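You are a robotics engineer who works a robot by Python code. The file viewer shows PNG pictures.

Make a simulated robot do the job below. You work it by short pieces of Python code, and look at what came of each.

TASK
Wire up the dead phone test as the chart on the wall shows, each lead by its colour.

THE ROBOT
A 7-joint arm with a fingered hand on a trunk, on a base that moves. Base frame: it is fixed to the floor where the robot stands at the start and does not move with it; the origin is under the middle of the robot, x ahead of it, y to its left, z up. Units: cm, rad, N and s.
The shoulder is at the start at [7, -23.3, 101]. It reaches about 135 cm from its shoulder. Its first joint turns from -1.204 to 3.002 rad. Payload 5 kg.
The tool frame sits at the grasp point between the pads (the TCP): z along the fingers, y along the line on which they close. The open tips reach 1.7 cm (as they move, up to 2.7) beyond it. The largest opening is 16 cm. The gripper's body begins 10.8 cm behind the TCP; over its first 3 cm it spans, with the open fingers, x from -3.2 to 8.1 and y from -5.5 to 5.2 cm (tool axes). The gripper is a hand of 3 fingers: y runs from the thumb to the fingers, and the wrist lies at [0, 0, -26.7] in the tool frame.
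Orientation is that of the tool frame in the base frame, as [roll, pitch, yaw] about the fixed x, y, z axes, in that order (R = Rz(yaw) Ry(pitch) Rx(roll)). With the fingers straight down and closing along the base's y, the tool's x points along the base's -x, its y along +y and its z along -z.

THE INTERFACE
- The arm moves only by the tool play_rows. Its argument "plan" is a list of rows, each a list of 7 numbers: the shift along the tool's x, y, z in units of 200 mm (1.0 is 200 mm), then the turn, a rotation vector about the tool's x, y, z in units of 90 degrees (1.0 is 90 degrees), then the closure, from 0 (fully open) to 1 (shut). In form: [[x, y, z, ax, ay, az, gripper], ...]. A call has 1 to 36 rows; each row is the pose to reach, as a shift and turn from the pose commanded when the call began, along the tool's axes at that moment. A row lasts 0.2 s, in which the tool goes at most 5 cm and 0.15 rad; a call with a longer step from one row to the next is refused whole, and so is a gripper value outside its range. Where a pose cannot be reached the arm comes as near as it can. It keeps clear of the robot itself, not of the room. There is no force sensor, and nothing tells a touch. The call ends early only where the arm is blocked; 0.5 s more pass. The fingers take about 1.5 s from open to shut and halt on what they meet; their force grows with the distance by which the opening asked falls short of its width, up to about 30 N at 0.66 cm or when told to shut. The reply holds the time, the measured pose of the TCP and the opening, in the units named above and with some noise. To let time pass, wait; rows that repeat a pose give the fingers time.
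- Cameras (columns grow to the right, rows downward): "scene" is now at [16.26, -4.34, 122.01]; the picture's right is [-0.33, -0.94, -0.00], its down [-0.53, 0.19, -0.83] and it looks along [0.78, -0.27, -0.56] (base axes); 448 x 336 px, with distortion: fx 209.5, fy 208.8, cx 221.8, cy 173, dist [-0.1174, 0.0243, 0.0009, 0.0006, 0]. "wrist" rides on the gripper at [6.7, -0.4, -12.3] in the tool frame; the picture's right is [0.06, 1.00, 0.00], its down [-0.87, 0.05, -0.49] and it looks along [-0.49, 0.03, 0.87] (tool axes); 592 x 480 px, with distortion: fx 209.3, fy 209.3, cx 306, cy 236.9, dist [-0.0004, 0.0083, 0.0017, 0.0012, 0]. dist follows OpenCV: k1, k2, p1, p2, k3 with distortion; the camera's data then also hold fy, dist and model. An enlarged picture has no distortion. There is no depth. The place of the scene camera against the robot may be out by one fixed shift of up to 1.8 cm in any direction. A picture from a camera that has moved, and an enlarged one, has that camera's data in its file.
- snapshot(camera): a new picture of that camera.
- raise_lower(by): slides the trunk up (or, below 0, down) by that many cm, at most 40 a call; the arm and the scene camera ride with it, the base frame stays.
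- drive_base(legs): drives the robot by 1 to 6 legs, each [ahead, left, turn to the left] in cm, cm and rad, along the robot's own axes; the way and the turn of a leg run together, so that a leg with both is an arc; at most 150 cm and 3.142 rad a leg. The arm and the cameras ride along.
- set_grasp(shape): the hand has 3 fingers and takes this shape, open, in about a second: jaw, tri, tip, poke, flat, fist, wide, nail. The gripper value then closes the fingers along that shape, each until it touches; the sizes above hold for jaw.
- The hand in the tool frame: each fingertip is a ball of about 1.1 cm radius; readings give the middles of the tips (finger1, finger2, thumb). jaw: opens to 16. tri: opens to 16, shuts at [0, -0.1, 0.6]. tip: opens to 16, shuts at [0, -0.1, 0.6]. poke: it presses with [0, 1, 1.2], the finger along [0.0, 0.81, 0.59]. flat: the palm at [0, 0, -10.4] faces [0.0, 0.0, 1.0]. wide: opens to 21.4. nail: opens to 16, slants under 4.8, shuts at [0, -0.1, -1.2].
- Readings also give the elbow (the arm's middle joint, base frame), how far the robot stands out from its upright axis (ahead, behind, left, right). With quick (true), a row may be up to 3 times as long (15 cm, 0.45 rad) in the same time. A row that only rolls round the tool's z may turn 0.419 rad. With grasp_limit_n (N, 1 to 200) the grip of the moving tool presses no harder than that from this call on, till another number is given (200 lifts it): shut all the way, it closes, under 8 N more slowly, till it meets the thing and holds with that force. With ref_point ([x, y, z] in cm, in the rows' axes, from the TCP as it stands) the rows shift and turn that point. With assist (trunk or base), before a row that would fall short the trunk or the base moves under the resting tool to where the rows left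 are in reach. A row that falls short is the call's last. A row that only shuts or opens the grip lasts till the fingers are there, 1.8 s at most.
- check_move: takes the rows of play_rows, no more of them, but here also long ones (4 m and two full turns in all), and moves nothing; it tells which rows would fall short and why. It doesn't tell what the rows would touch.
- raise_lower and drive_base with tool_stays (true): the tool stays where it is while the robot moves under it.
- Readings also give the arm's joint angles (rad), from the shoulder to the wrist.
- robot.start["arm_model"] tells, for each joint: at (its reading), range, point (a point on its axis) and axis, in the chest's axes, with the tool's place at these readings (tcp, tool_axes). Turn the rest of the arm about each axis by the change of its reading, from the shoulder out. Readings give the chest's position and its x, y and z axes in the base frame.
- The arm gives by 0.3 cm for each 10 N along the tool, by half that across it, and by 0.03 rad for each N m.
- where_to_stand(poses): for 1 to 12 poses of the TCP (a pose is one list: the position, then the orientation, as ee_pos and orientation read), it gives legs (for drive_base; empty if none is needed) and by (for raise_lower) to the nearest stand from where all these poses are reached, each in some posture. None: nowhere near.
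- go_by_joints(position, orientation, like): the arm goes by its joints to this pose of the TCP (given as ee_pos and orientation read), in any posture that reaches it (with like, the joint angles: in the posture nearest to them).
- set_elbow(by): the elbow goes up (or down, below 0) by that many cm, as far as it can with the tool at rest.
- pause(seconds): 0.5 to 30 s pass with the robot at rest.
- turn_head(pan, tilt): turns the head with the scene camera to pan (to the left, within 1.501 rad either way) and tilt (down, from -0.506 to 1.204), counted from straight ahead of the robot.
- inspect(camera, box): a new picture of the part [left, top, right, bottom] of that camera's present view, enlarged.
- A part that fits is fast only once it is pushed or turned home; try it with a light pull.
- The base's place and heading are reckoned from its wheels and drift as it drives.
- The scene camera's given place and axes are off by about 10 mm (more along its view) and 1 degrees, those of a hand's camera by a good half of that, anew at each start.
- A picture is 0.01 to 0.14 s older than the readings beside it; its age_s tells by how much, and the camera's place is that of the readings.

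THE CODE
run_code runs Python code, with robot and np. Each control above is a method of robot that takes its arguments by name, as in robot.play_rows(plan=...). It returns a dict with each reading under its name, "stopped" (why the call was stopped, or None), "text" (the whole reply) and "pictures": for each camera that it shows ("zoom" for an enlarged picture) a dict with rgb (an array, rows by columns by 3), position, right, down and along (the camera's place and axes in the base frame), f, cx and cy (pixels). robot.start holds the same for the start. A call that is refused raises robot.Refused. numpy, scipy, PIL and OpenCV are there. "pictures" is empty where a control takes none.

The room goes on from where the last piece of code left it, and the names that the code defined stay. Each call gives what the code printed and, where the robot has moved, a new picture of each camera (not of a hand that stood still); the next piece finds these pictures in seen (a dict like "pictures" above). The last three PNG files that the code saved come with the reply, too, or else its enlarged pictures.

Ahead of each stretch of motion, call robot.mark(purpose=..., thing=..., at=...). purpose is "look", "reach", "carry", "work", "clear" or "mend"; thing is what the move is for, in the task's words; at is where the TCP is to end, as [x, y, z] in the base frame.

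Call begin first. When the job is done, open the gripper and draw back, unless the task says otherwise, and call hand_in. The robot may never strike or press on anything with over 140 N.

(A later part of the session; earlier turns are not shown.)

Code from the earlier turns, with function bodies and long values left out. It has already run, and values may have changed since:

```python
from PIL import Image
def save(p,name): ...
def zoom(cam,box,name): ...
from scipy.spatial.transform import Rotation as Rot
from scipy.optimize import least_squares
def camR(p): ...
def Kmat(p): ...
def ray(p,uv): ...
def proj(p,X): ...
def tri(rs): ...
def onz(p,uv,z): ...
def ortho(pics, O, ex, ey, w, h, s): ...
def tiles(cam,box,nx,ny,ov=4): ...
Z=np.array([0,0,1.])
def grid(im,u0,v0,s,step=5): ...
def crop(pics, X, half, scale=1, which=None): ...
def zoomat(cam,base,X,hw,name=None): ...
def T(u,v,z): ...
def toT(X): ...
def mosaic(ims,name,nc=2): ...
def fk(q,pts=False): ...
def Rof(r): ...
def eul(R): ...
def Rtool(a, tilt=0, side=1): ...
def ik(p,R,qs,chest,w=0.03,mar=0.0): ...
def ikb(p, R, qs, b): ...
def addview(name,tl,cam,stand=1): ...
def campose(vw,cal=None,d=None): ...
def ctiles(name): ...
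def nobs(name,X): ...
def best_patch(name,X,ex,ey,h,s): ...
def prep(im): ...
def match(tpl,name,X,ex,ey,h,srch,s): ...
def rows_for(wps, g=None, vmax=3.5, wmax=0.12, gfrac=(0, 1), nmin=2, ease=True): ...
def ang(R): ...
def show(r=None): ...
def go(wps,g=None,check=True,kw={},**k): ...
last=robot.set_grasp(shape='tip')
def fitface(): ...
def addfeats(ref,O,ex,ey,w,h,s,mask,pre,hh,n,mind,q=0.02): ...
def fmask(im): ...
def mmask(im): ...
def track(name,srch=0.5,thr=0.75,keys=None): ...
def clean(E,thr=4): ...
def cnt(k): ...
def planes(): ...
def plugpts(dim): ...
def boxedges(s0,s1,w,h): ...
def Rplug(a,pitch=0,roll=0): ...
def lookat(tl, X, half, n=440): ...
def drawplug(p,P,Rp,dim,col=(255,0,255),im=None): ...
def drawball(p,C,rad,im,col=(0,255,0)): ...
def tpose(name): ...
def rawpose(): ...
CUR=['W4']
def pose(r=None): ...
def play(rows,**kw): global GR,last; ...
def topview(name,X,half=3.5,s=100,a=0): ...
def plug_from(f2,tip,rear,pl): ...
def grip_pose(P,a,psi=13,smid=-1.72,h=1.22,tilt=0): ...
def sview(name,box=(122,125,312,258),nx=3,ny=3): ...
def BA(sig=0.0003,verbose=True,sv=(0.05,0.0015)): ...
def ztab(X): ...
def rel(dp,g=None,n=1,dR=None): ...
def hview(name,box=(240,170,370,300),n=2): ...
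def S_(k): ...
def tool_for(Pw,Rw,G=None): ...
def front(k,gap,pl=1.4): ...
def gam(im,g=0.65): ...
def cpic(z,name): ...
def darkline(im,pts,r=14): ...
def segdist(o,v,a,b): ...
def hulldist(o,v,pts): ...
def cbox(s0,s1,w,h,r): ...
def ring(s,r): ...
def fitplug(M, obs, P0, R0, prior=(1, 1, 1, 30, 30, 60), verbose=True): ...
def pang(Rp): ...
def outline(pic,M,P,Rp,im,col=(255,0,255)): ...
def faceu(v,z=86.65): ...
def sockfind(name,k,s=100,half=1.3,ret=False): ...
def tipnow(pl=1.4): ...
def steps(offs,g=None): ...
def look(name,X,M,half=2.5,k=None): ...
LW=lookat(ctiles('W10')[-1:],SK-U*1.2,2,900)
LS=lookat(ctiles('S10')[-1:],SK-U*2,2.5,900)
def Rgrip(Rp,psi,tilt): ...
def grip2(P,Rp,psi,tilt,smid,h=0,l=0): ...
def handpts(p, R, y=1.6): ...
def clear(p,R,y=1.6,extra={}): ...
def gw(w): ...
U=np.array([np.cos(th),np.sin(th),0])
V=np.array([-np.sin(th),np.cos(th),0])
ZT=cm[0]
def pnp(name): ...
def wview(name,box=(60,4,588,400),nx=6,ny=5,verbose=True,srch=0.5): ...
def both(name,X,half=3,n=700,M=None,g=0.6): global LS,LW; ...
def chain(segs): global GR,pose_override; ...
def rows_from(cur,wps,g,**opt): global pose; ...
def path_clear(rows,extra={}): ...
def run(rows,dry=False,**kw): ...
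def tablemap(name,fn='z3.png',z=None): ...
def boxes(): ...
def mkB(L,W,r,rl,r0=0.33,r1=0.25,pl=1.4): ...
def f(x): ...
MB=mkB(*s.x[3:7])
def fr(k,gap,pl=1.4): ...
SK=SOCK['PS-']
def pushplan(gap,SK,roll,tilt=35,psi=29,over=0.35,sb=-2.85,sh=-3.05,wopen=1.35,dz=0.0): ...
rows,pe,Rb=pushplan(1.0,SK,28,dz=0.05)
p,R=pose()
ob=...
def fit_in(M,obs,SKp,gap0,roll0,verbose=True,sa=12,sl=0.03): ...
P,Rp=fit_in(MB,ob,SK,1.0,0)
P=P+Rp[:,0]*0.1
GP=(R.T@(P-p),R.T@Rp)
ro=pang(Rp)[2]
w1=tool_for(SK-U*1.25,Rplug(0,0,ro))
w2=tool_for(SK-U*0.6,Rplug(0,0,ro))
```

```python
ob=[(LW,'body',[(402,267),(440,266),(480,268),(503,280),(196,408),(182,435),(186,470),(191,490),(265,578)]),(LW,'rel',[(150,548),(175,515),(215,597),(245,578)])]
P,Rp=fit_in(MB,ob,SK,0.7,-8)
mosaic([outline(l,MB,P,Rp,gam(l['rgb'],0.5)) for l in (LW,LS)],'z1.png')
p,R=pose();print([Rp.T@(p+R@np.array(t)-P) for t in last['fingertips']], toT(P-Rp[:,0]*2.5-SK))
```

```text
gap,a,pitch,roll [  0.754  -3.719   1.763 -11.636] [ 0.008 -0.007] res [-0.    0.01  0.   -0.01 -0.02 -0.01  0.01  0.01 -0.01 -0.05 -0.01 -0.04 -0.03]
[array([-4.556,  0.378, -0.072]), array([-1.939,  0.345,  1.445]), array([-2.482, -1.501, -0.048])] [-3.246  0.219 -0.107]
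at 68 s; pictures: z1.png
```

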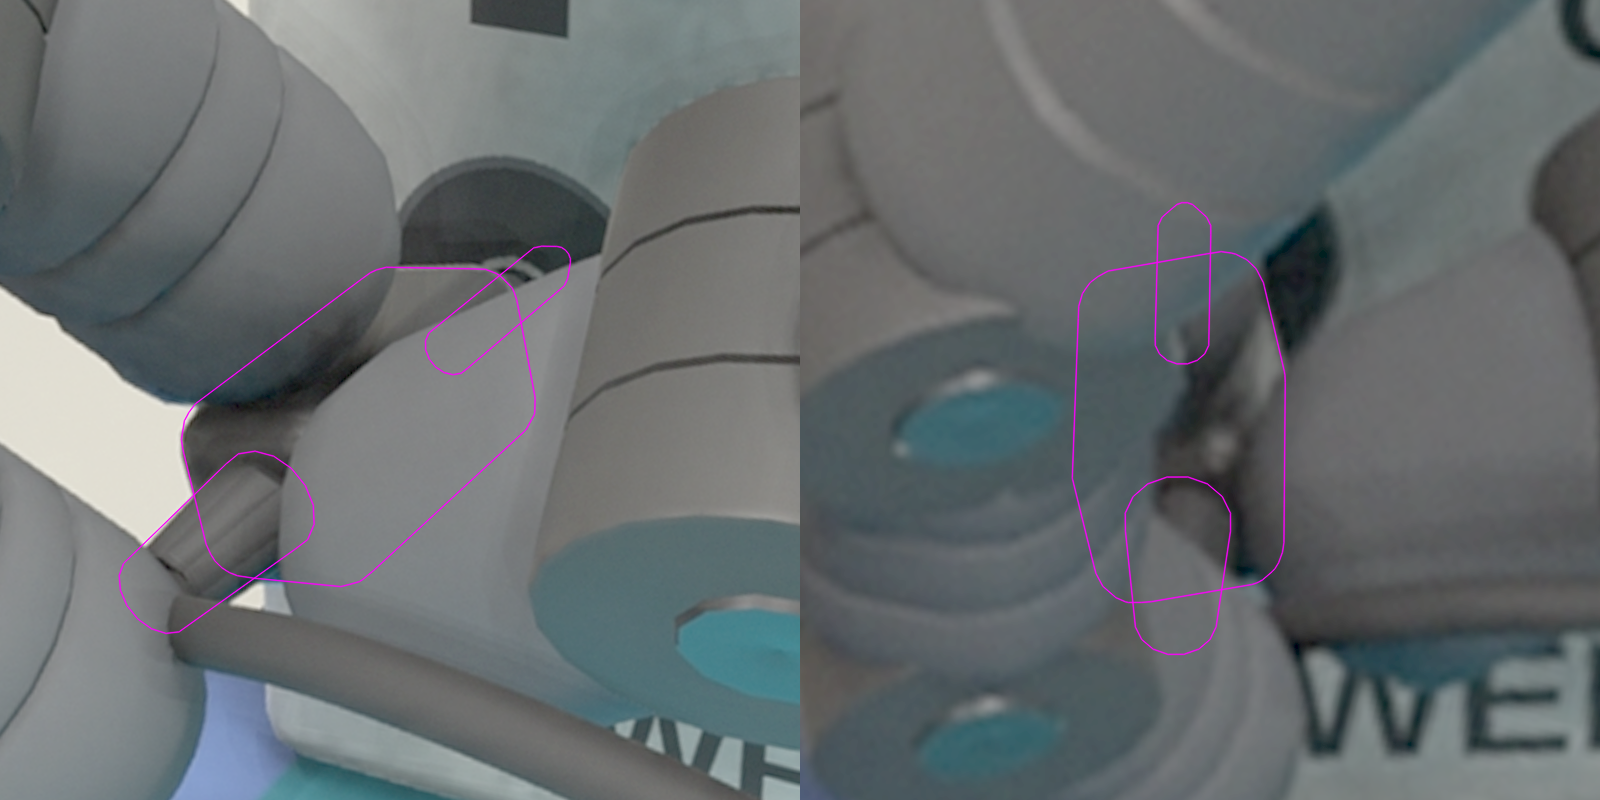

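```python
lat=-V*0.2+Z*0.05
r=run(steps([lat+U*x for x in (0.1,0.3,0.5,0.7,0.9,1.05)]))
p0_=p; both('26',SK-U*1.4,2.5,800); p,R=pose(); print('moved',toT(p-p0_))
```

```text
6 rows; every row is in reach {'PS': 0.77, 'knob0': 1.44, 'knob1': 0.48, 'mat': 3.33}
t 69.5 TCP [68.275 28.728 87.43 ] a,tilt,roll [20.283 34.372 14.491] w 0.02 stop None
  tips [[1.52, 0.94, 0.68], [-1.53, 0.64, 0.54], [-0.07, -1.35, 0.42]] q [1.468, 1.253, -1.051, 2.189, -1.41, -0.134, 1.009] chest [1.63, 38.77, 101.66]
  by camera [68.177 28.706 87.509] [20.453 34.299 14.592]
W26 (13, np.float64(0.26)) corr [-0.095  0.043  0.107] [ 0.254  0.166 -0.263]
moved [ 0.821 -0.143  0.054]
at 69 s; pictures: scene, wrist, z1.png
```

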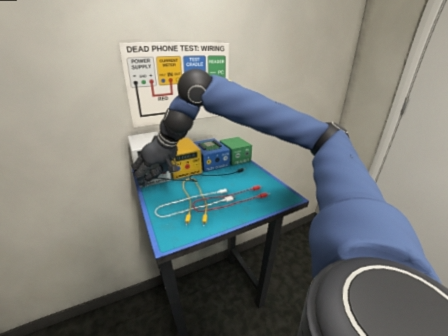

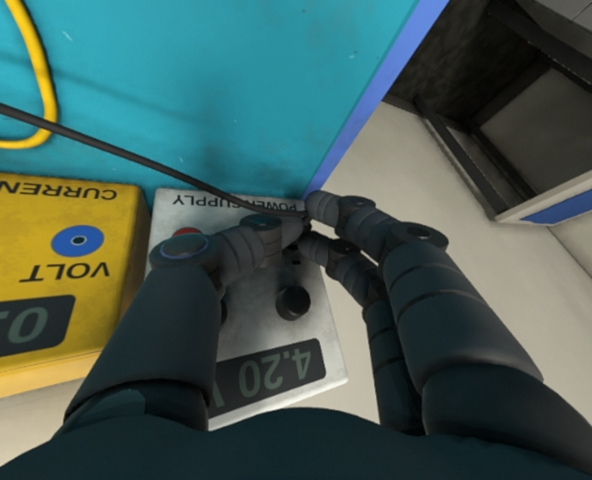

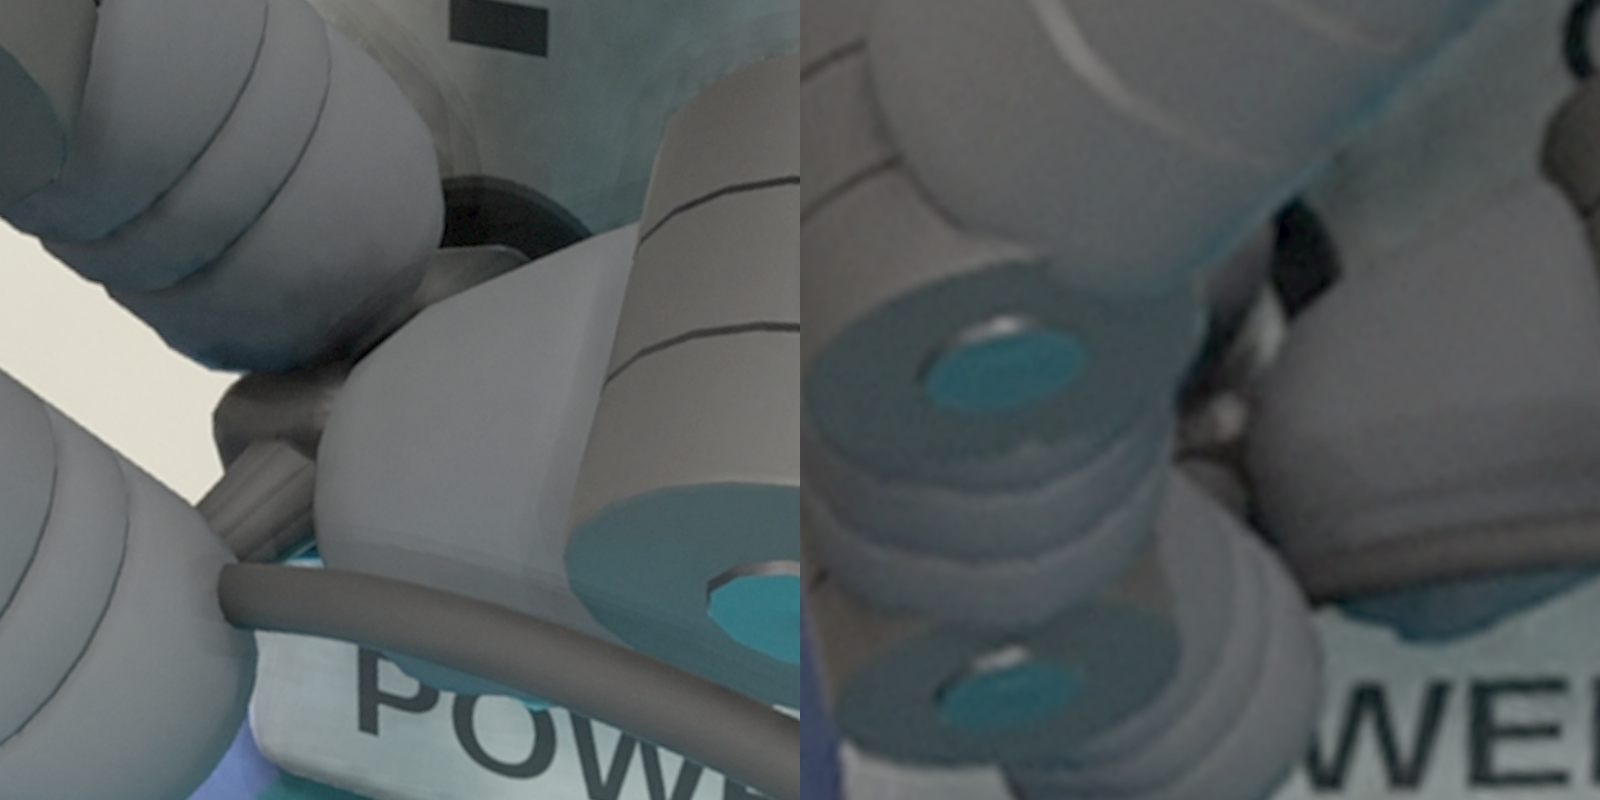

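```python
ob=[(LW,'body',[(440,250),(470,246),(500,245),(526,256),(240,375),(214,410),(218,445),(224,470),(295,550)]),(LW,'rel',[(198,503),(220,477),(255,557),(280,540)])]
P,Rp=fit_in(MB,ob,SK,0.1,-12,sa=4)
mosaic([outline(l,MB,P,Rp,gam(l['rgb'],0.5)) for l in (LW,LS)],'z1.png')
print([Rp.T@(p+R@np.array(t)-P) for t in last['fingertips']], toT(P-Rp[:,0]*2.5-SK), clear(p,R,1.3))
```

```text
gap,a,pitch,roll [  0.105  -1.872  -0.302 -15.268] [ 0.013 -0.003] res [-0.01  0.01  0.   -0.01 -0.04 -0.01  0.01  0.02 -0.02 -0.04 -0.02 -0.06 -0.06]
[array([-4.36 ,  0.463, -0.165]), array([-1.804,  0.264,  1.519]), array([-2.321, -1.455, -0.179])] [-2.604  0.098  0.011] {'PS': 1.0, 'knob0': 1.58, 'knob1': 0.69, 'mat': 3.33}
at 69 s; pictures: z1.png
```

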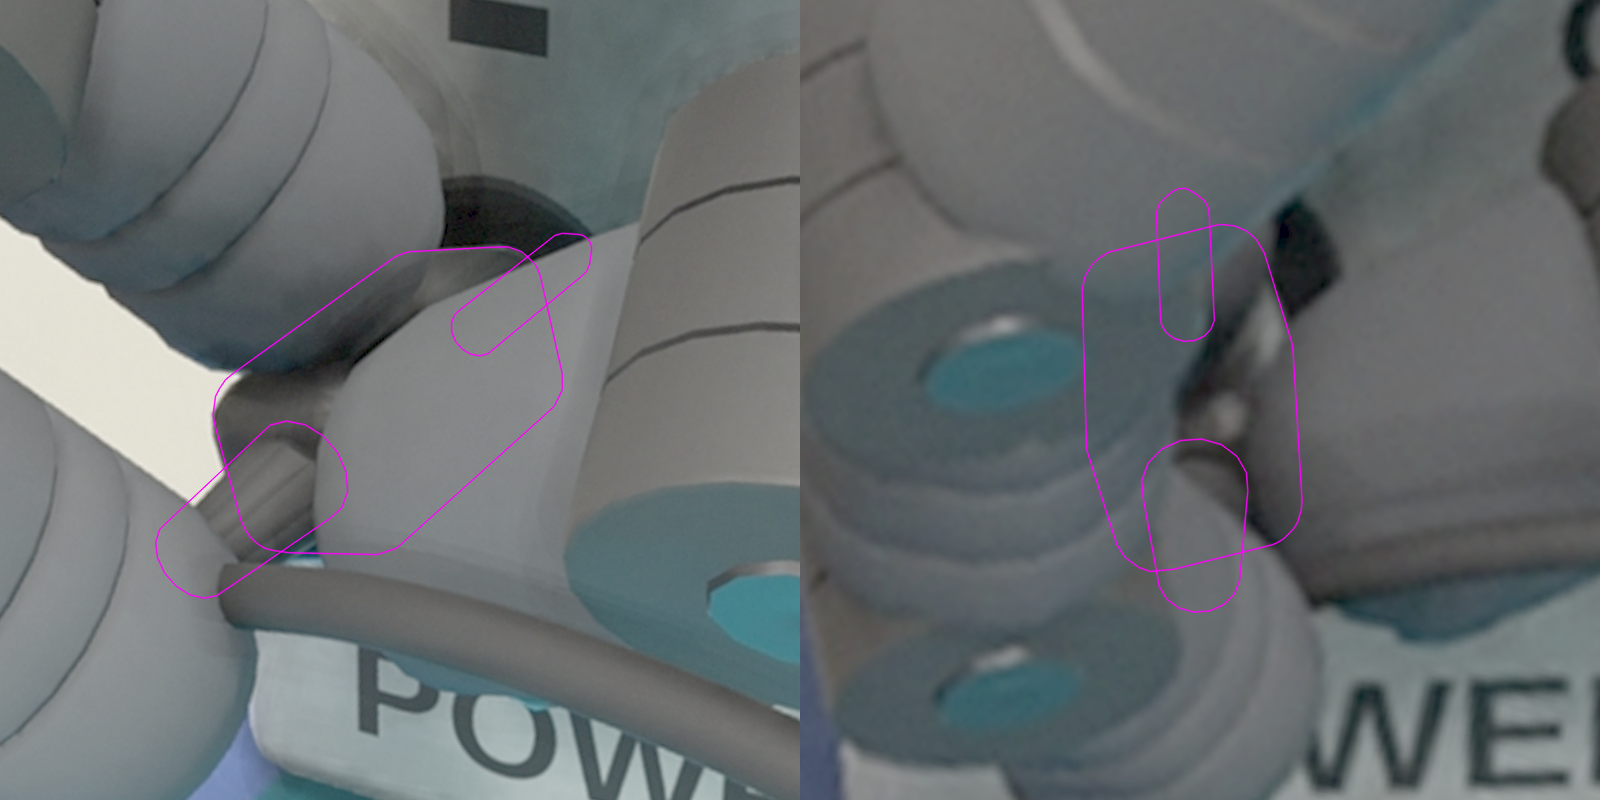

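```python
LWa=LW; p0_=p
r=run(steps([-V*0.04+U*0.12,-V*0.06+U*0.27]))
both('27',SK-U*1.4,2.5,800); p,R=pose(); print('moved',toT(p-p0_))
mosaic([gam(LWa['rgb'],0.5),gam(LW['rgb'],0.5)],'z1.png')
```

```text
2 rows; every row is in reach {'PS': 0.73, 'knob0': 1.41, 'knob1': 0.43, 'mat': 3.33}
t 70.0 TCP [68.385 28.696 87.51 ] a,tilt,roll [20.483 34.256 14.51 ] w 0.02 stop None
  tips [[1.52, 0.94, 0.68], [-1.53, 0.64, 0.54], [-0.07, -1.35, 0.42]] q [1.484, 1.258, -1.075, 2.185, -1.396, -0.133, 1.002] chest [1.48, 38.66, 101.92]
  by camera [68.252 28.561 87.601] [20.576 34.303 14.689]
W27 (14, np.float64(0.3)) corr [-0.041  0.026  0.135] [ 0.559 -0.468 -1.325]
moved [ 0.069 -0.092  0.07 ]
at 70 s; pictures: scene, wrist, z1.png
```

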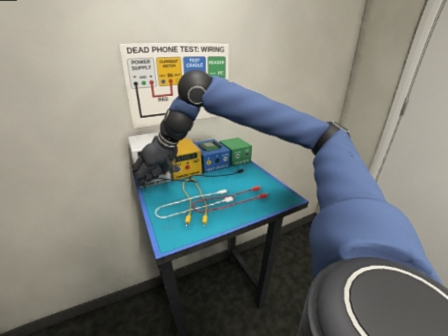

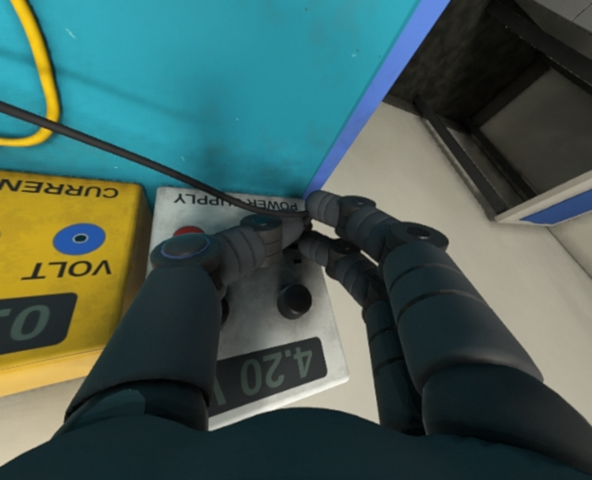

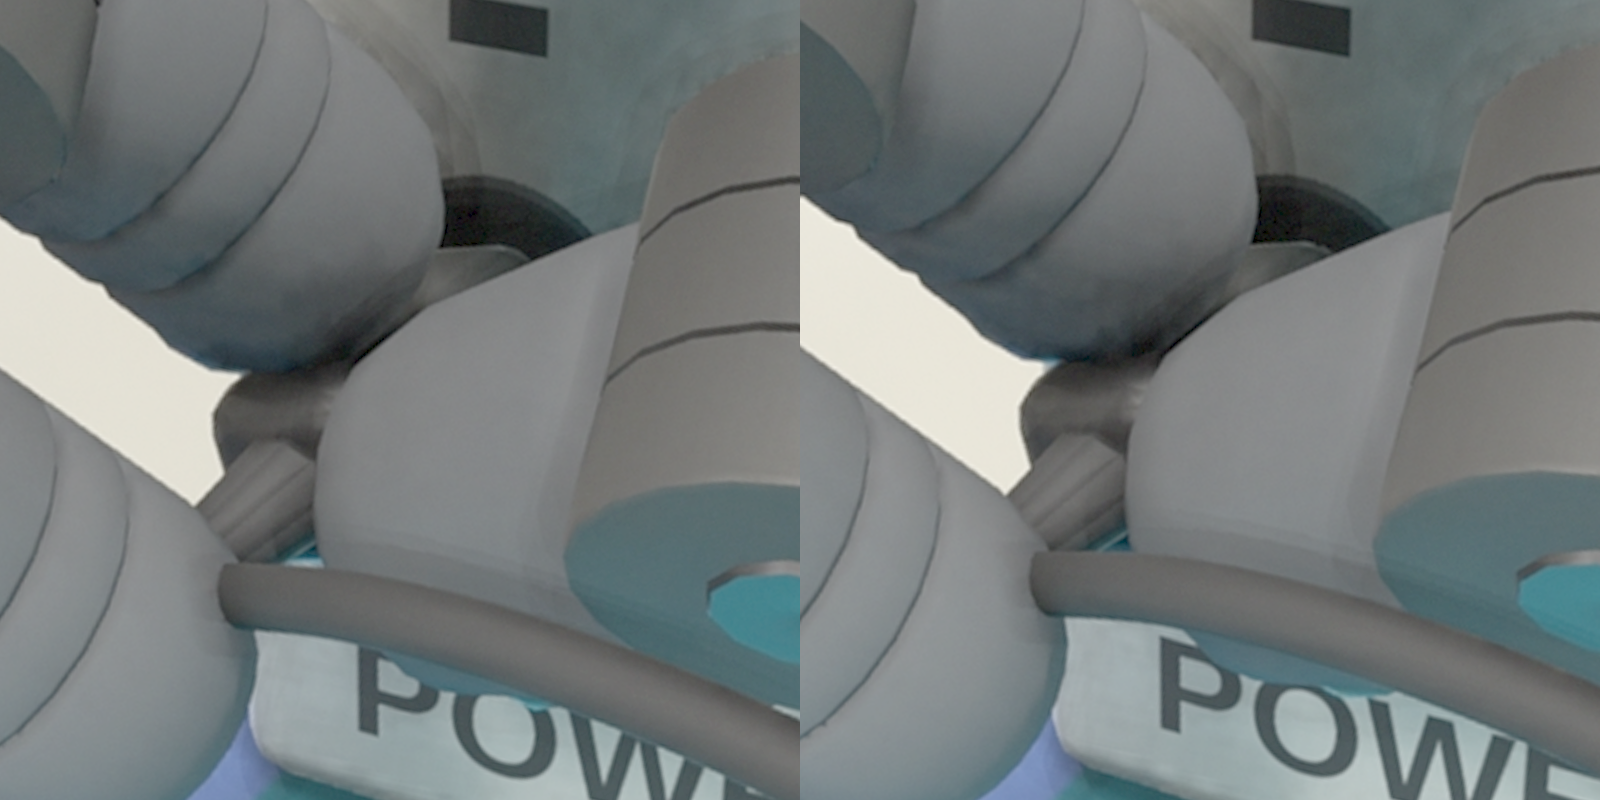

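```python
robot.mark(purpose='work',thing='black lead plug, light pull',at=(p-U*0.1).tolist())
r=play(steps([-U*0.27-Z*0.05,-U*0.52-Z*0.05]))
p,R=pose()
pn=T(60,16,95); Rn=Rtool(-12,15)
rows=chain([(None,gw(2.0),{}),([(p-U*1.0+Z*1.3,R),(p-U*3.5+Z*4-V*1,R),(pn,Rn)],gw(3),dict(vmax=2.2,wmax=0.11))])
robot.mark(purpose='clear',thing='black lead plug',at=pn.tolist())
r=run(rows)
both('28',SK-U*1.3,3,700); tablemap('S28')
```

```text
t 70.5 TCP [68.142 28.578 87.52 ] a,tilt,roll [20.468 34.53  14.615] w 0.02 stop None
  tips [[1.52, 0.94, 0.68], [-1.53, 0.64, 0.54], [-0.07, -1.35, 0.42]] q [1.482, 1.26, -1.073, 2.19, -1.396, -0.134, 1.007] chest [1.63, 38.8, 101.96]
  by camera [68.295 28.55  87.422] [20.432 34.403 14.696]
12 rows; every row is in reach {'PS': 1.12, 'knob0': 1.98, 'knob1': 0.64, 'mat': 3.22}
t 74.8 TCP [60.072 16.145 94.96 ] a,tilt,roll [-11.933  15.298   0.199] w 2.93 stop None
  tips [[1.57, 2.54, 0.58], [-1.53, 2.51, 0.72], [-0.06, -2.7, 0.45]] q [2.793, 1.026, -2.443, 2.196, -1.466, 0.304, 1.532] chest [1.68, 38.8, 101.95]
  by camera [59.929 16.005 95.031] [-12.065  15.212   0.291]
W28 (35, np.float64(0.19)) corr [0.006 0.094 0.107] [ 0.75  -0.376 -1.14 ]
at 75 s; pictures: scene, wrist, z1.png, z3.png
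```

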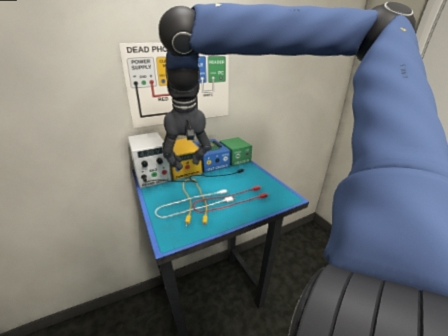

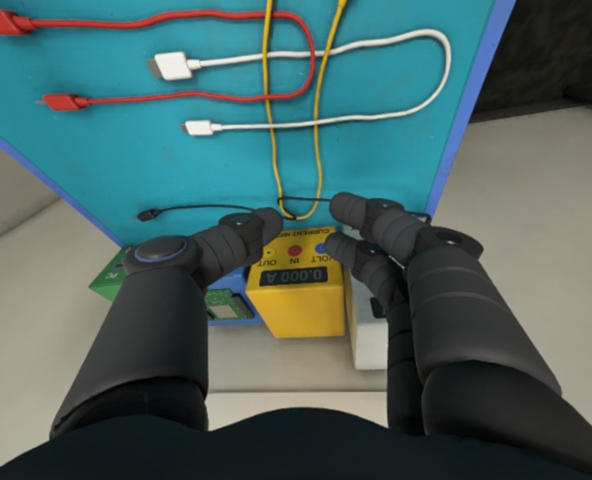

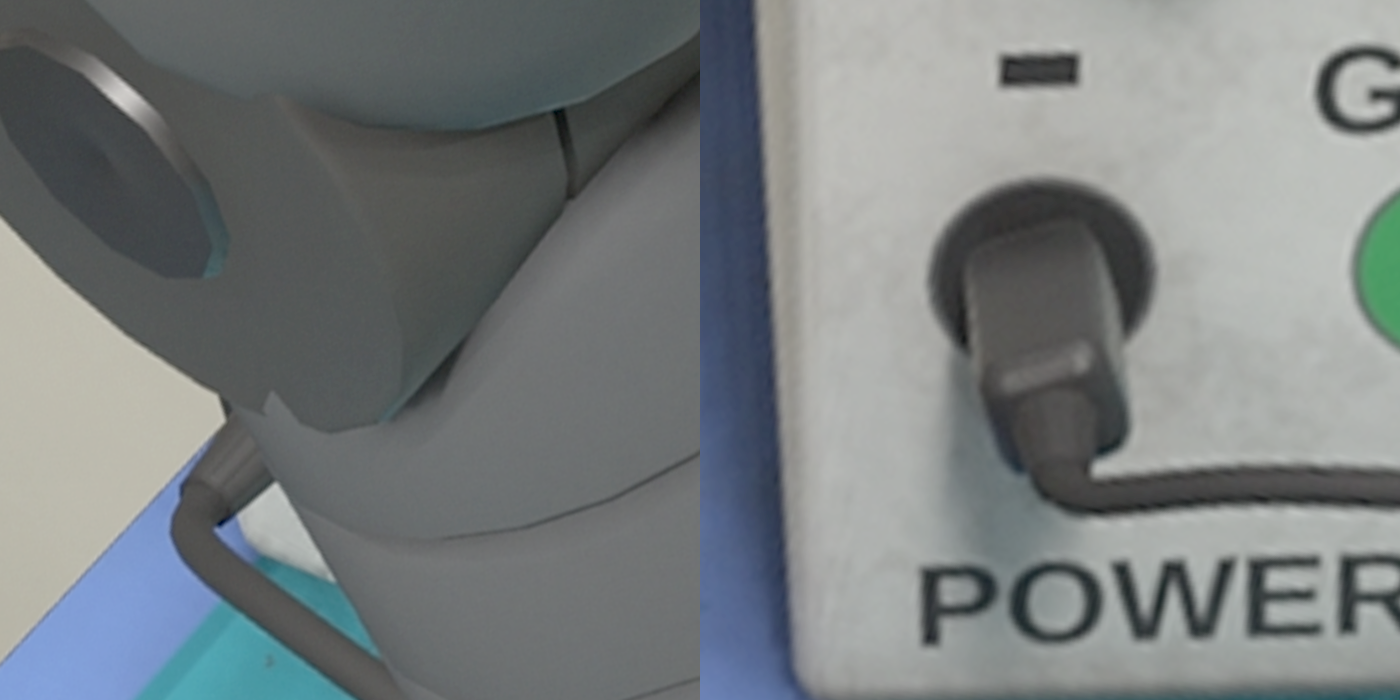

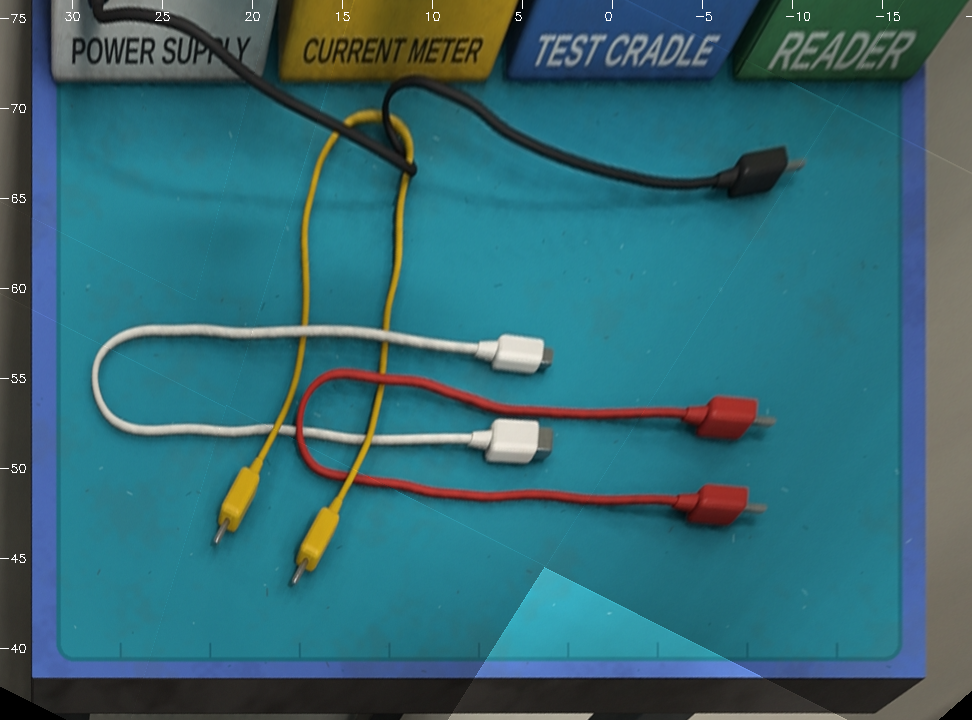

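```python
P,Rp=fit_in(MB,[(LS,'body',[(265,260),(272,340),(285,410),(312,468),(425,445),(430,420),(418,330),(405,255),(380,218),(320,226),(280,240)]),(LW,'rel',[(182,487),(205,455),(228,522),(255,495)])],SK,0.0,-12,sa=3)
X=T(65.3,-7.8,ZT+0.6)
im,f2=topview('W28',X,3.5,100,-78); im2,f2s=topview('S28',X,3.5,100,-78); mosaic([im,im2],'z2.png')
print(last['elbow'],last['trunk travel left (down, up)'])
for psi in (13,20,26):
    pg,Rg=grip2(X+Rplug(-78)[:,0]*1.0,Rplug(-78),psi,0,-1.75,0.65); print(psi,clear(pg,Rg,1.55),clear(pg,Rg,2.0))
rows=chain([([(T(62,0,90),Rtool(-45,5)),(pg+Z*3,Rg)],None,dict(vmax=3))]); print(robot.check_move(plan=rows)['text'])
```

```text
gap,a,pitch,roll [ -0.008  -0.199   0.159 -11.837] [0.014 0.038] res [ 0.01  0.01 -0.01 -0.    0.02 -0.   -0.01  0.    0.01  0.01 -0.01  0.01 -0.01  0.01 -0.01]
[22.27, -30.49, 130.24] [-41.0, 53.0]
13 {'cradle': -0.02, 'board': 2.59, 'reader': 0.42, 'mat': 0.11} {'cradle': -0.23, 'board': 2.37, 'reader': 0.34, 'mat': 0.09}
20 {'cradle': 0.2, 'board': 2.57, 'reader': 1.01, 'mat': 0.11} {'cradle': 0.01, 'board': 2.36, 'reader': 0.99, 'mat': 0.09}
26 {'cradle': 0.45, 'board': 2.7, 'reader': 1.55, 'mat': 0.11} {'cradle': 0.27, 'board': 2.51, 'reader': 1.55, 'mat': 0.09}
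would fall short: row 3, 4, 5, 6, 7, 8, 9, 10, 11 (row 3: joint 3, 5 at its end (1 is at the shoulder); short by 2.4 cm and 0.087 rad; another posture of the arm reaches the last pose; with assist the robot looks for a place from which the rows are in reach)
fingertips at the last pose, as now bent (base frame): [[59.7, -27.7, 86.4], [60.6, -30.5, 86.3], [55.2, -30.6, 86.3]]
at 75 s; pictures: scene, wrist, z2.png
```

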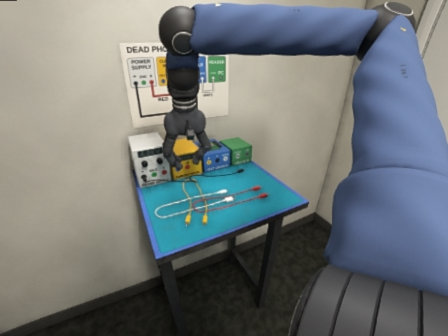

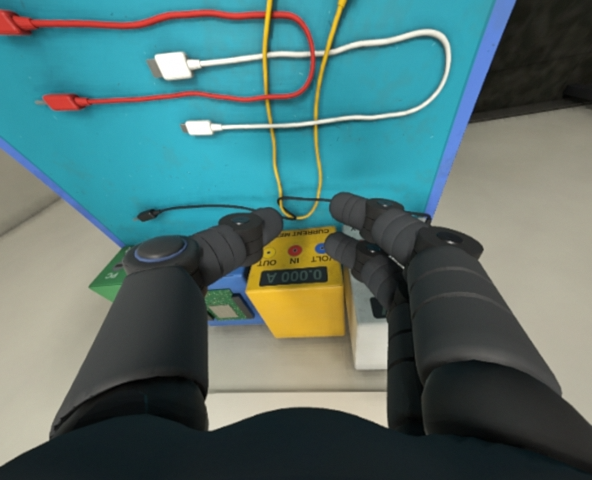

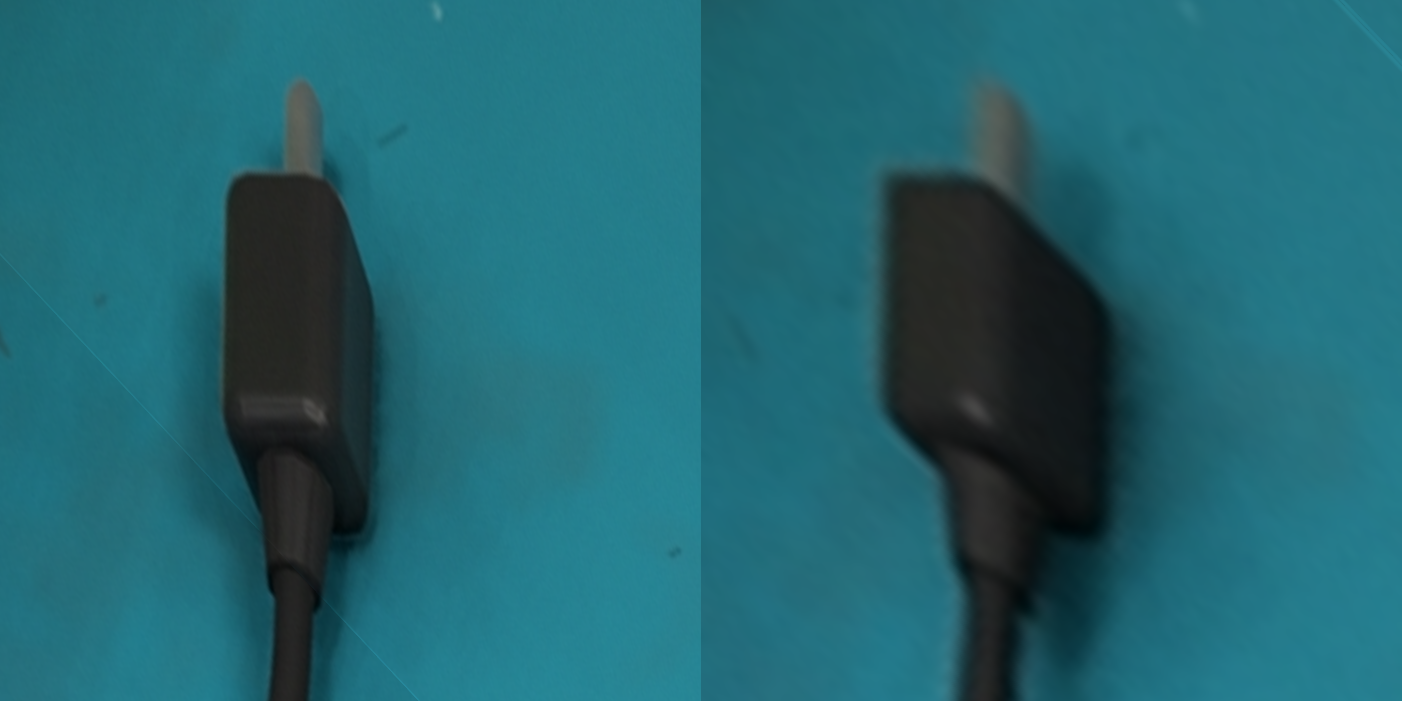

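```python
PB1,aB1=plug_from(f2,(302,80),(296,590),1.4)
def chestT(): 
    return np.array(last['chest position']),np.array(last['chest axes']).T
def fkw(q,pts=False):
    c,Rc=chestT(); o_=fk(q,True); return (Rc@o_[0]+c,Rc@o_[1],o_[2]@Rc.T+c)
def ikw(p,R,qs,w=0.03):
    c,Rc=chestT(); return ik(Rc.T@(p-c),Rc.T@R,np.array(qs,float),np.zeros(3),w)
qn=np.array(last['joint angles'])
for tgt,a in [(T(58,0,100),-45),(T(56,0,104),-45),(T(60,-4,97),-55)]:
    q1,e,m=ikw(tgt,Rtool(a,0),[0,2.25,0,1.95,-1.2,0.6,1.8]); print(q1.round(2),e,m)
    for f in np.linspace(0,1,9):
        pp,RR,J=fkw(qn+(q1-qn)*f); print('  ',toT(pp).round(1),ang(RR).round(0),clear(pp,RR,2.6),toT(J[3]).round(0))
```

```text
len 5.1 a -78.7 tip [ 66.331 -10.341  82.726]
[ 0.06  2.38 -0.07  1.97 -1.2   0.73  1.66] 0.0029695368401490138 0.18803375145248857
   [59.6 16.4 95.4] [-12.  16.   0.] {'mat': 11.25} [ 32. -21. 130.]
   [58.1 21.2 87.7] [-13.   2.  10.] {'mat': 3.43} [ 36. -23. 119.]
   [56.5 20.7 82.4] [-21. -10.  18.] {'mat': -2.12} [ 35. -27. 109.]
   [55.3 15.4 79.3] [-33. -21.  22.] {'mat': -5.41} [ 28. -32. 103.]
   [54.   6.8 78.6] [-45. -26.  21.] {'mat': -6.07} [ 20. -36. 104.]
   [52.5 -2.5 81.4] [-54. -23.  18.] {'mat': -3.16} [ 12. -37. 110.]
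   [52.  -8.6 87.7] [-57. -15.  14.] {'mat': 3.39} [  8. -35. 121.]
   [54.  -8.3 95.4] [-53.  -6.   8.] {'mat': 11.28} [ 10. -28. 133.]
   [ 58.  -0. 100.] [-45.  -0.   0.] {'mat': 16.22} [ 18. -18. 142.]
[ 0.11  2.42 -0.07  1.97 -1.24  0.8   1.62] 0.0038365358428830054 0.14413542424202275
   [59.6 16.4 95.4] [-12.  16.   0.] {'mat': 11.25} [ 32. -21. 130.]
   [57.9 21.  87.9] [-13.   2.  10.] {'mat': 3.66} [ 36. -24. 119.]
   [56.2 20.3 83. ] [-21. -11.  19.] {'mat': -1.59} [ 34. -28. 109.]
   [54.9 14.7 80.2] [-33. -22.  22.] {'mat': -4.54} [ 27. -32. 103.]
   [53.3  5.8 79.9] [-46. -26.  22.] {'mat': -4.78} [ 18. -36. 104.]
   [51.4 -3.5 83.2] [-54. -24.  19.] {'mat': -1.33} [ 10. -37. 110.]
   [50.6 -9.5 90.3] [-57. -16.  14.] {'mat': 5.89} [  6. -35. 122.]
   [52.2 -8.8 98.7] [-54.  -7.   8.] {'mat': 14.53} [  8. -28. 134.]
   [ 56.  -0. 104.] [-45.  -0.   0.] {'mat': 20.22} [ 15. -17. 144.]
[ 0.04  2.35 -0.14  1.93 -1.18  0.69  1.76] 0.0024467886836700117 0.21649561709026166
   [59.6 16.4 95.4] [-12.  16.   0.] {'mat': 11.25} [ 32. -21. 130.]
   [58.4 21.1 87.3] [-14.   2.  10.] {'mat': 3.08} [ 37. -23. 119.]
   [57.  20.6 81.5] [-23. -11.  17.] {'mat': -2.98} [ 35. -27. 109.]
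   [55.9 15.3 77.8] [-36. -22.  20.] {'mat': -6.84} [ 29. -32. 103.]
   [54.7  6.5 76.4] [-50. -27.  18.] {'mat': -8.13} [ 20. -35. 103.]
   [53.3 -3.2 78.6] [-59. -24.  15.] {'mat': -5.81} [ 13. -37. 110.]
   [ 53.  -10.3  84.5] [-63. -17.  11.] {'mat': 0.27} [ 10. -35. 120.]
   [ 55.3 -11.2  92.1] [-62.  -8.   7.] {'mat': 8.03} [ 12. -29. 132.]
   [60. -4. 97.] [-55.  -0.   0.] {'mat': 13.22} [ 19. -19. 141.]
at 75 s; pictures: none, as the robot has not moved
```

```python
p,R=pose()
pu=T(56,14,105)
rows=chain([([(pu,Rtool(-14,20)@Rot.from_euler('x',-0.0).as_matrix())],None,dict(vmax=3))])
robot.mark(purpose='reach',thing='black lead, second plug',at=pu.tolist())
r=run(rows)
if r is not None:
    tgt=T(57,0,104); q1,e,m=ikw(tgt,Rtool(-45,0),[0,2.25,0,1.95,-1.2,0.6,1.8])
    robot.mark(purpose='reach',thing='black lead, second plug',at=tgt.tolist())
    try:
        last=robot.go_by_joints(position=tgt.tolist(),orientation=eul(Rtool(-45,0)),like=q1.tolist()); CUR[0]=None; show(last); print(last['text'][:200])
    except robot.Refused as ex: print('refused',ex)
```

```text
6 rows; would fall short: row 4, 5, 6 (row 4: joint 1, 3, 5 at its end (1 is at the shoulder); short by 1.8 cm and 0.017 rad; another posture of the arm reaches the last pose; with assist the robot looks for a place from which the rows are in reach) {'mat': 11.7}
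at 75 s; pictures: scene, wrist
```

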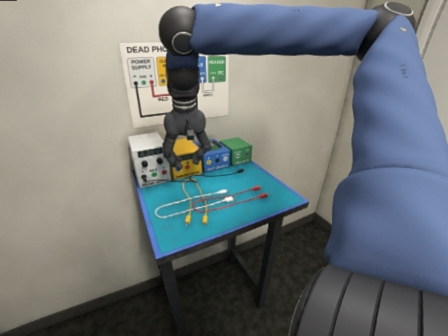

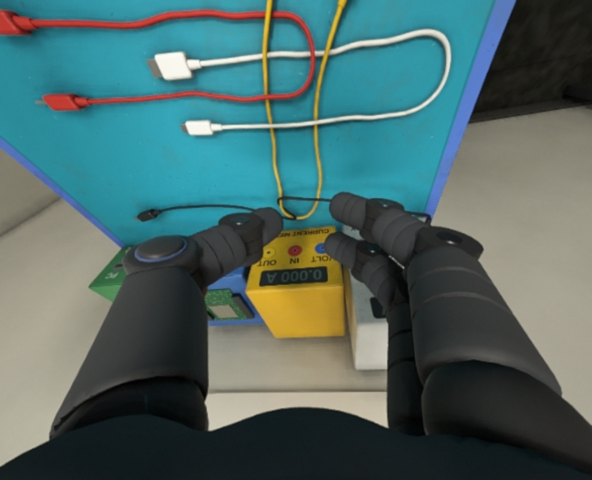

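```python
def Rlean(a,tilt,roll): return Rtool(a,tilt)@Rot.from_euler('x',-np.radians(roll)).as_matrix()
for pu,a,ti,ro in [(T(58,14,104),-12,15,20),(T(58,14,104),-12,25,25),(T(60,16,104),-12,15,30)]:
    rows=chain([([(pu,Rlean(a,ti,ro))],None,dict(vmax=3))]); print(ang(Rlean(a,ti,ro))); run(rows,dry=True)
```

```text
[-6.618 16.81  19.291]
6 rows; would fall short: row 4, 5, 6 (row 4: joint 1, 5 at its end (1 is at the shoulder); short by 1.6 cm and 0.052 rad; another posture of the arm reaches the last pose; with assist the robot looks for a place from which the rows are in reach) {'mat': 11.7}
[-0.852 29.117 22.521]
6 rows; would fall short: row 4, 5, 6 (row 4: joint 1, 5 at its end (1 is at the shoulder); short by 2.2 cm and 0.105 rad; another posture of the arm reaches the last pose; with assist the robot looks for a place from which the rows are in reach) {'mat': 11.69}
[-3.501 19.46  28.879]
7 rows; every row is in reach {'mat': 11.57}
at 75 s; pictures: scene, wrist
```

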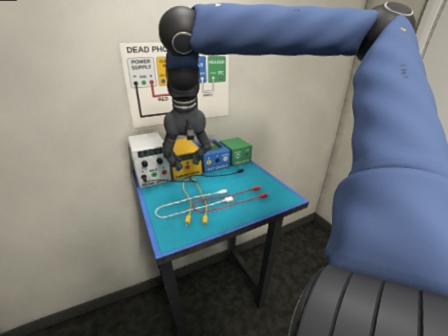

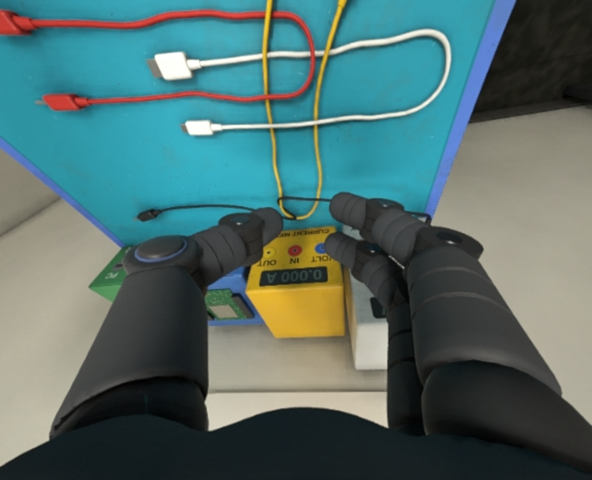

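```python
robot.mark(purpose='reach',thing='black lead, second plug',at=pu.tolist())
r=run(rows)
tgt=T(57,0,104); q1,e,m=ikw(tgt,Rtool(-45,0),[0,2.25,0,1.95,-1.2,0.6,1.8])
robot.mark(purpose='reach',thing='black lead, second plug',at=tgt.tolist())
try:
    last=robot.go_by_joints(position=tgt.tolist(),orientation=eul(Rtool(-45,0)),like=q1.tolist()); CUR[0]=None; show(last)
except robot.Refused as ex: print('refused',ex)
```

```text
7 rows; every row is in reach {'mat': 11.57}
t 76.6 TCP [ 59.896  16.237 103.94 ] a,tilt,roll [-3.531 19.696 28.679] w 2.92 stop None
  tips [[1.57, 2.54, 0.58], [-1.53, 2.51, 0.72], [-0.06, -2.7, 0.45]] q [2.854, 1.401, -2.173, 2.147, -1.445, 0.4, 1.353] chest [1.67, 38.67, 101.84]
  by camera [ 59.919  16.222 103.876] [-3.473 19.615 28.668]
t 89.1 TCP [ 56.966  -0.014 104.   ] a,tilt,roll [-45.104  -0.115  -0.091] w 2.92 stop None
  tips [[1.57, 2.54, 0.58], [-1.53, 2.51, 0.72], [-0.06, -2.7, 0.45]] q [0.096, 2.419, -0.045, 1.953, -1.258, 0.798, 1.621] chest [1.61, 38.77, 101.95]
at 89 s; pictures: scene, wrist
```

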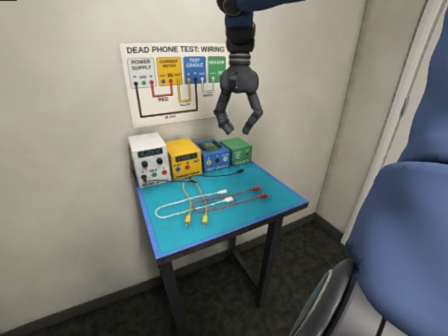

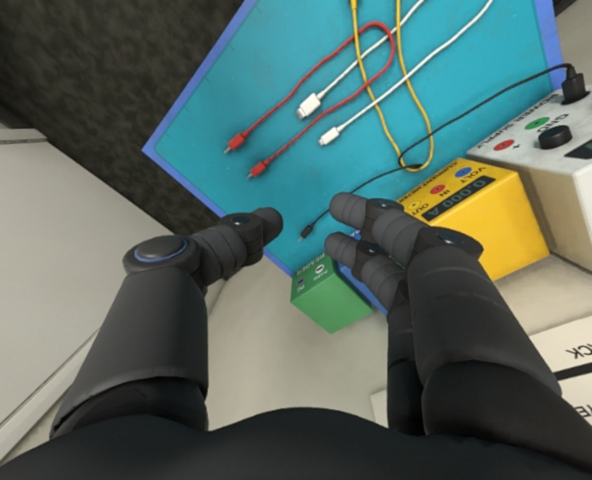

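```python
p,R=rawpose()[:2]; both('29',p-Z*4,9,800); p,R=pose()
C,rr=handpts(p,R,2.6); im=gam(LS['rgb'])
for c,r_ in list(zip(C,rr))[:54]:
    pass
for i in (0,5,11,17,18,23,29,36,41,47,53): drawball(LS,C[i],rr[i],im)
Image.fromarray(im).save('z1.png')
X=T(65.3,-7.8,ZT+0.6)
im,f2=topview('W29',X,3.5,100,-78); Image.fromarray(im).save('z2.png'); tablemap('S29')
```

```text
W29 (68, np.float64(0.19)) corr [ 0.097 -0.073 -0.031] [-0.499  0.503 -1.17 ]
at 89 s; pictures: z1.png, z2.png, z3.png
```

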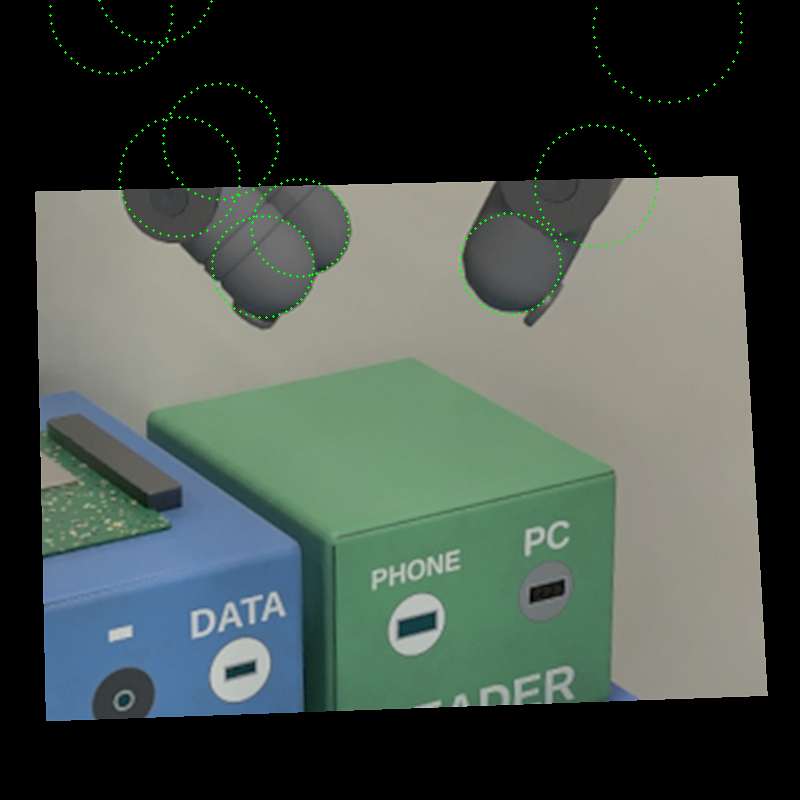

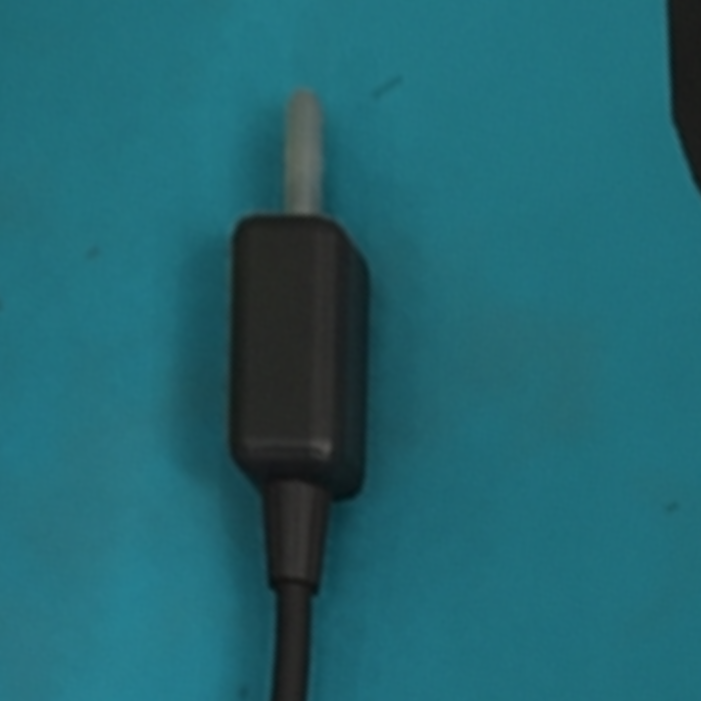

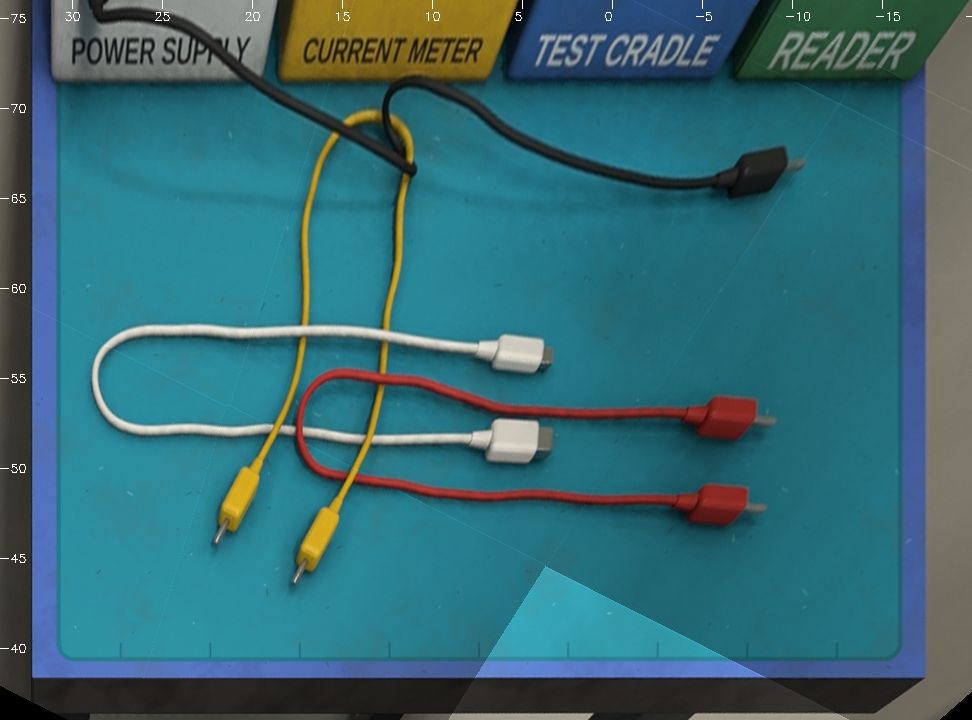

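```python
S=robot.snapshot(camera='scene')['pictures']['scene']; z=cpic(zoomat('scene',S,p+Z*4.5,45),'S29')
lv=lookat([z],p+Z*4.5,9,900); im=gam(lv['rgb'])
for i in (0,5,11,17,18,23,29,36,41,47,53): drawball(lv,C[i],rr[i],im)
Image.fromarray(im).save('z1.png')
PB1,aB1=plug_from(f2,(304,89),(294,588),1.4)
for psi in (18,22,26):
  for ro in (0,4):
    pg,Rg=grip2(PB1,Rplug(aB1,0,ro),psi,0,-1.9,0.7); print(psi,ro,clear(pg,Rg,1.55),clear(pg,Rg,2.0))
```

```text
len 4.99 a -79.1 tip [ 66.293 -10.257  82.726]
18 0 {'cradle': -0.44, 'board': 2.05, 'reader': 0.46, 'mat': 0.16} {'cradle': -0.63, 'board': 1.83, 'reader': 0.47, 'mat': 0.14}
18 4 {'cradle': 0.01, 'board': 2.5, 'reader': 0.66, 'mat': 0.04} {'cradle': -0.19, 'board': 2.27, 'reader': 0.62, 'mat': -0.01}
22 0 {'cradle': -0.29, 'board': 2.06, 'reader': 0.83, 'mat': 0.16} {'cradle': -0.48, 'board': 1.85, 'reader': 0.83, 'mat': 0.14}
22 4 {'cradle': 0.15, 'board': 2.52, 'reader': 1.01, 'mat': 0.04} {'cradle': -0.04, 'board': 2.3, 'reader': 0.99, 'mat': -0.01}
26 0 {'cradle': -0.13, 'board': 2.14, 'reader': 1.17, 'mat': 0.16} {'cradle': -0.31, 'board': 1.94, 'reader': 1.17, 'mat': 0.14}
26 4 {'cradle': 0.32, 'board': 2.6, 'reader': 1.37, 'mat': 0.04} {'cradle': 0.14, 'board': 2.4, 'reader': 1.35, 'mat': -0.01}
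at 89 s; pictures: z1.png
```

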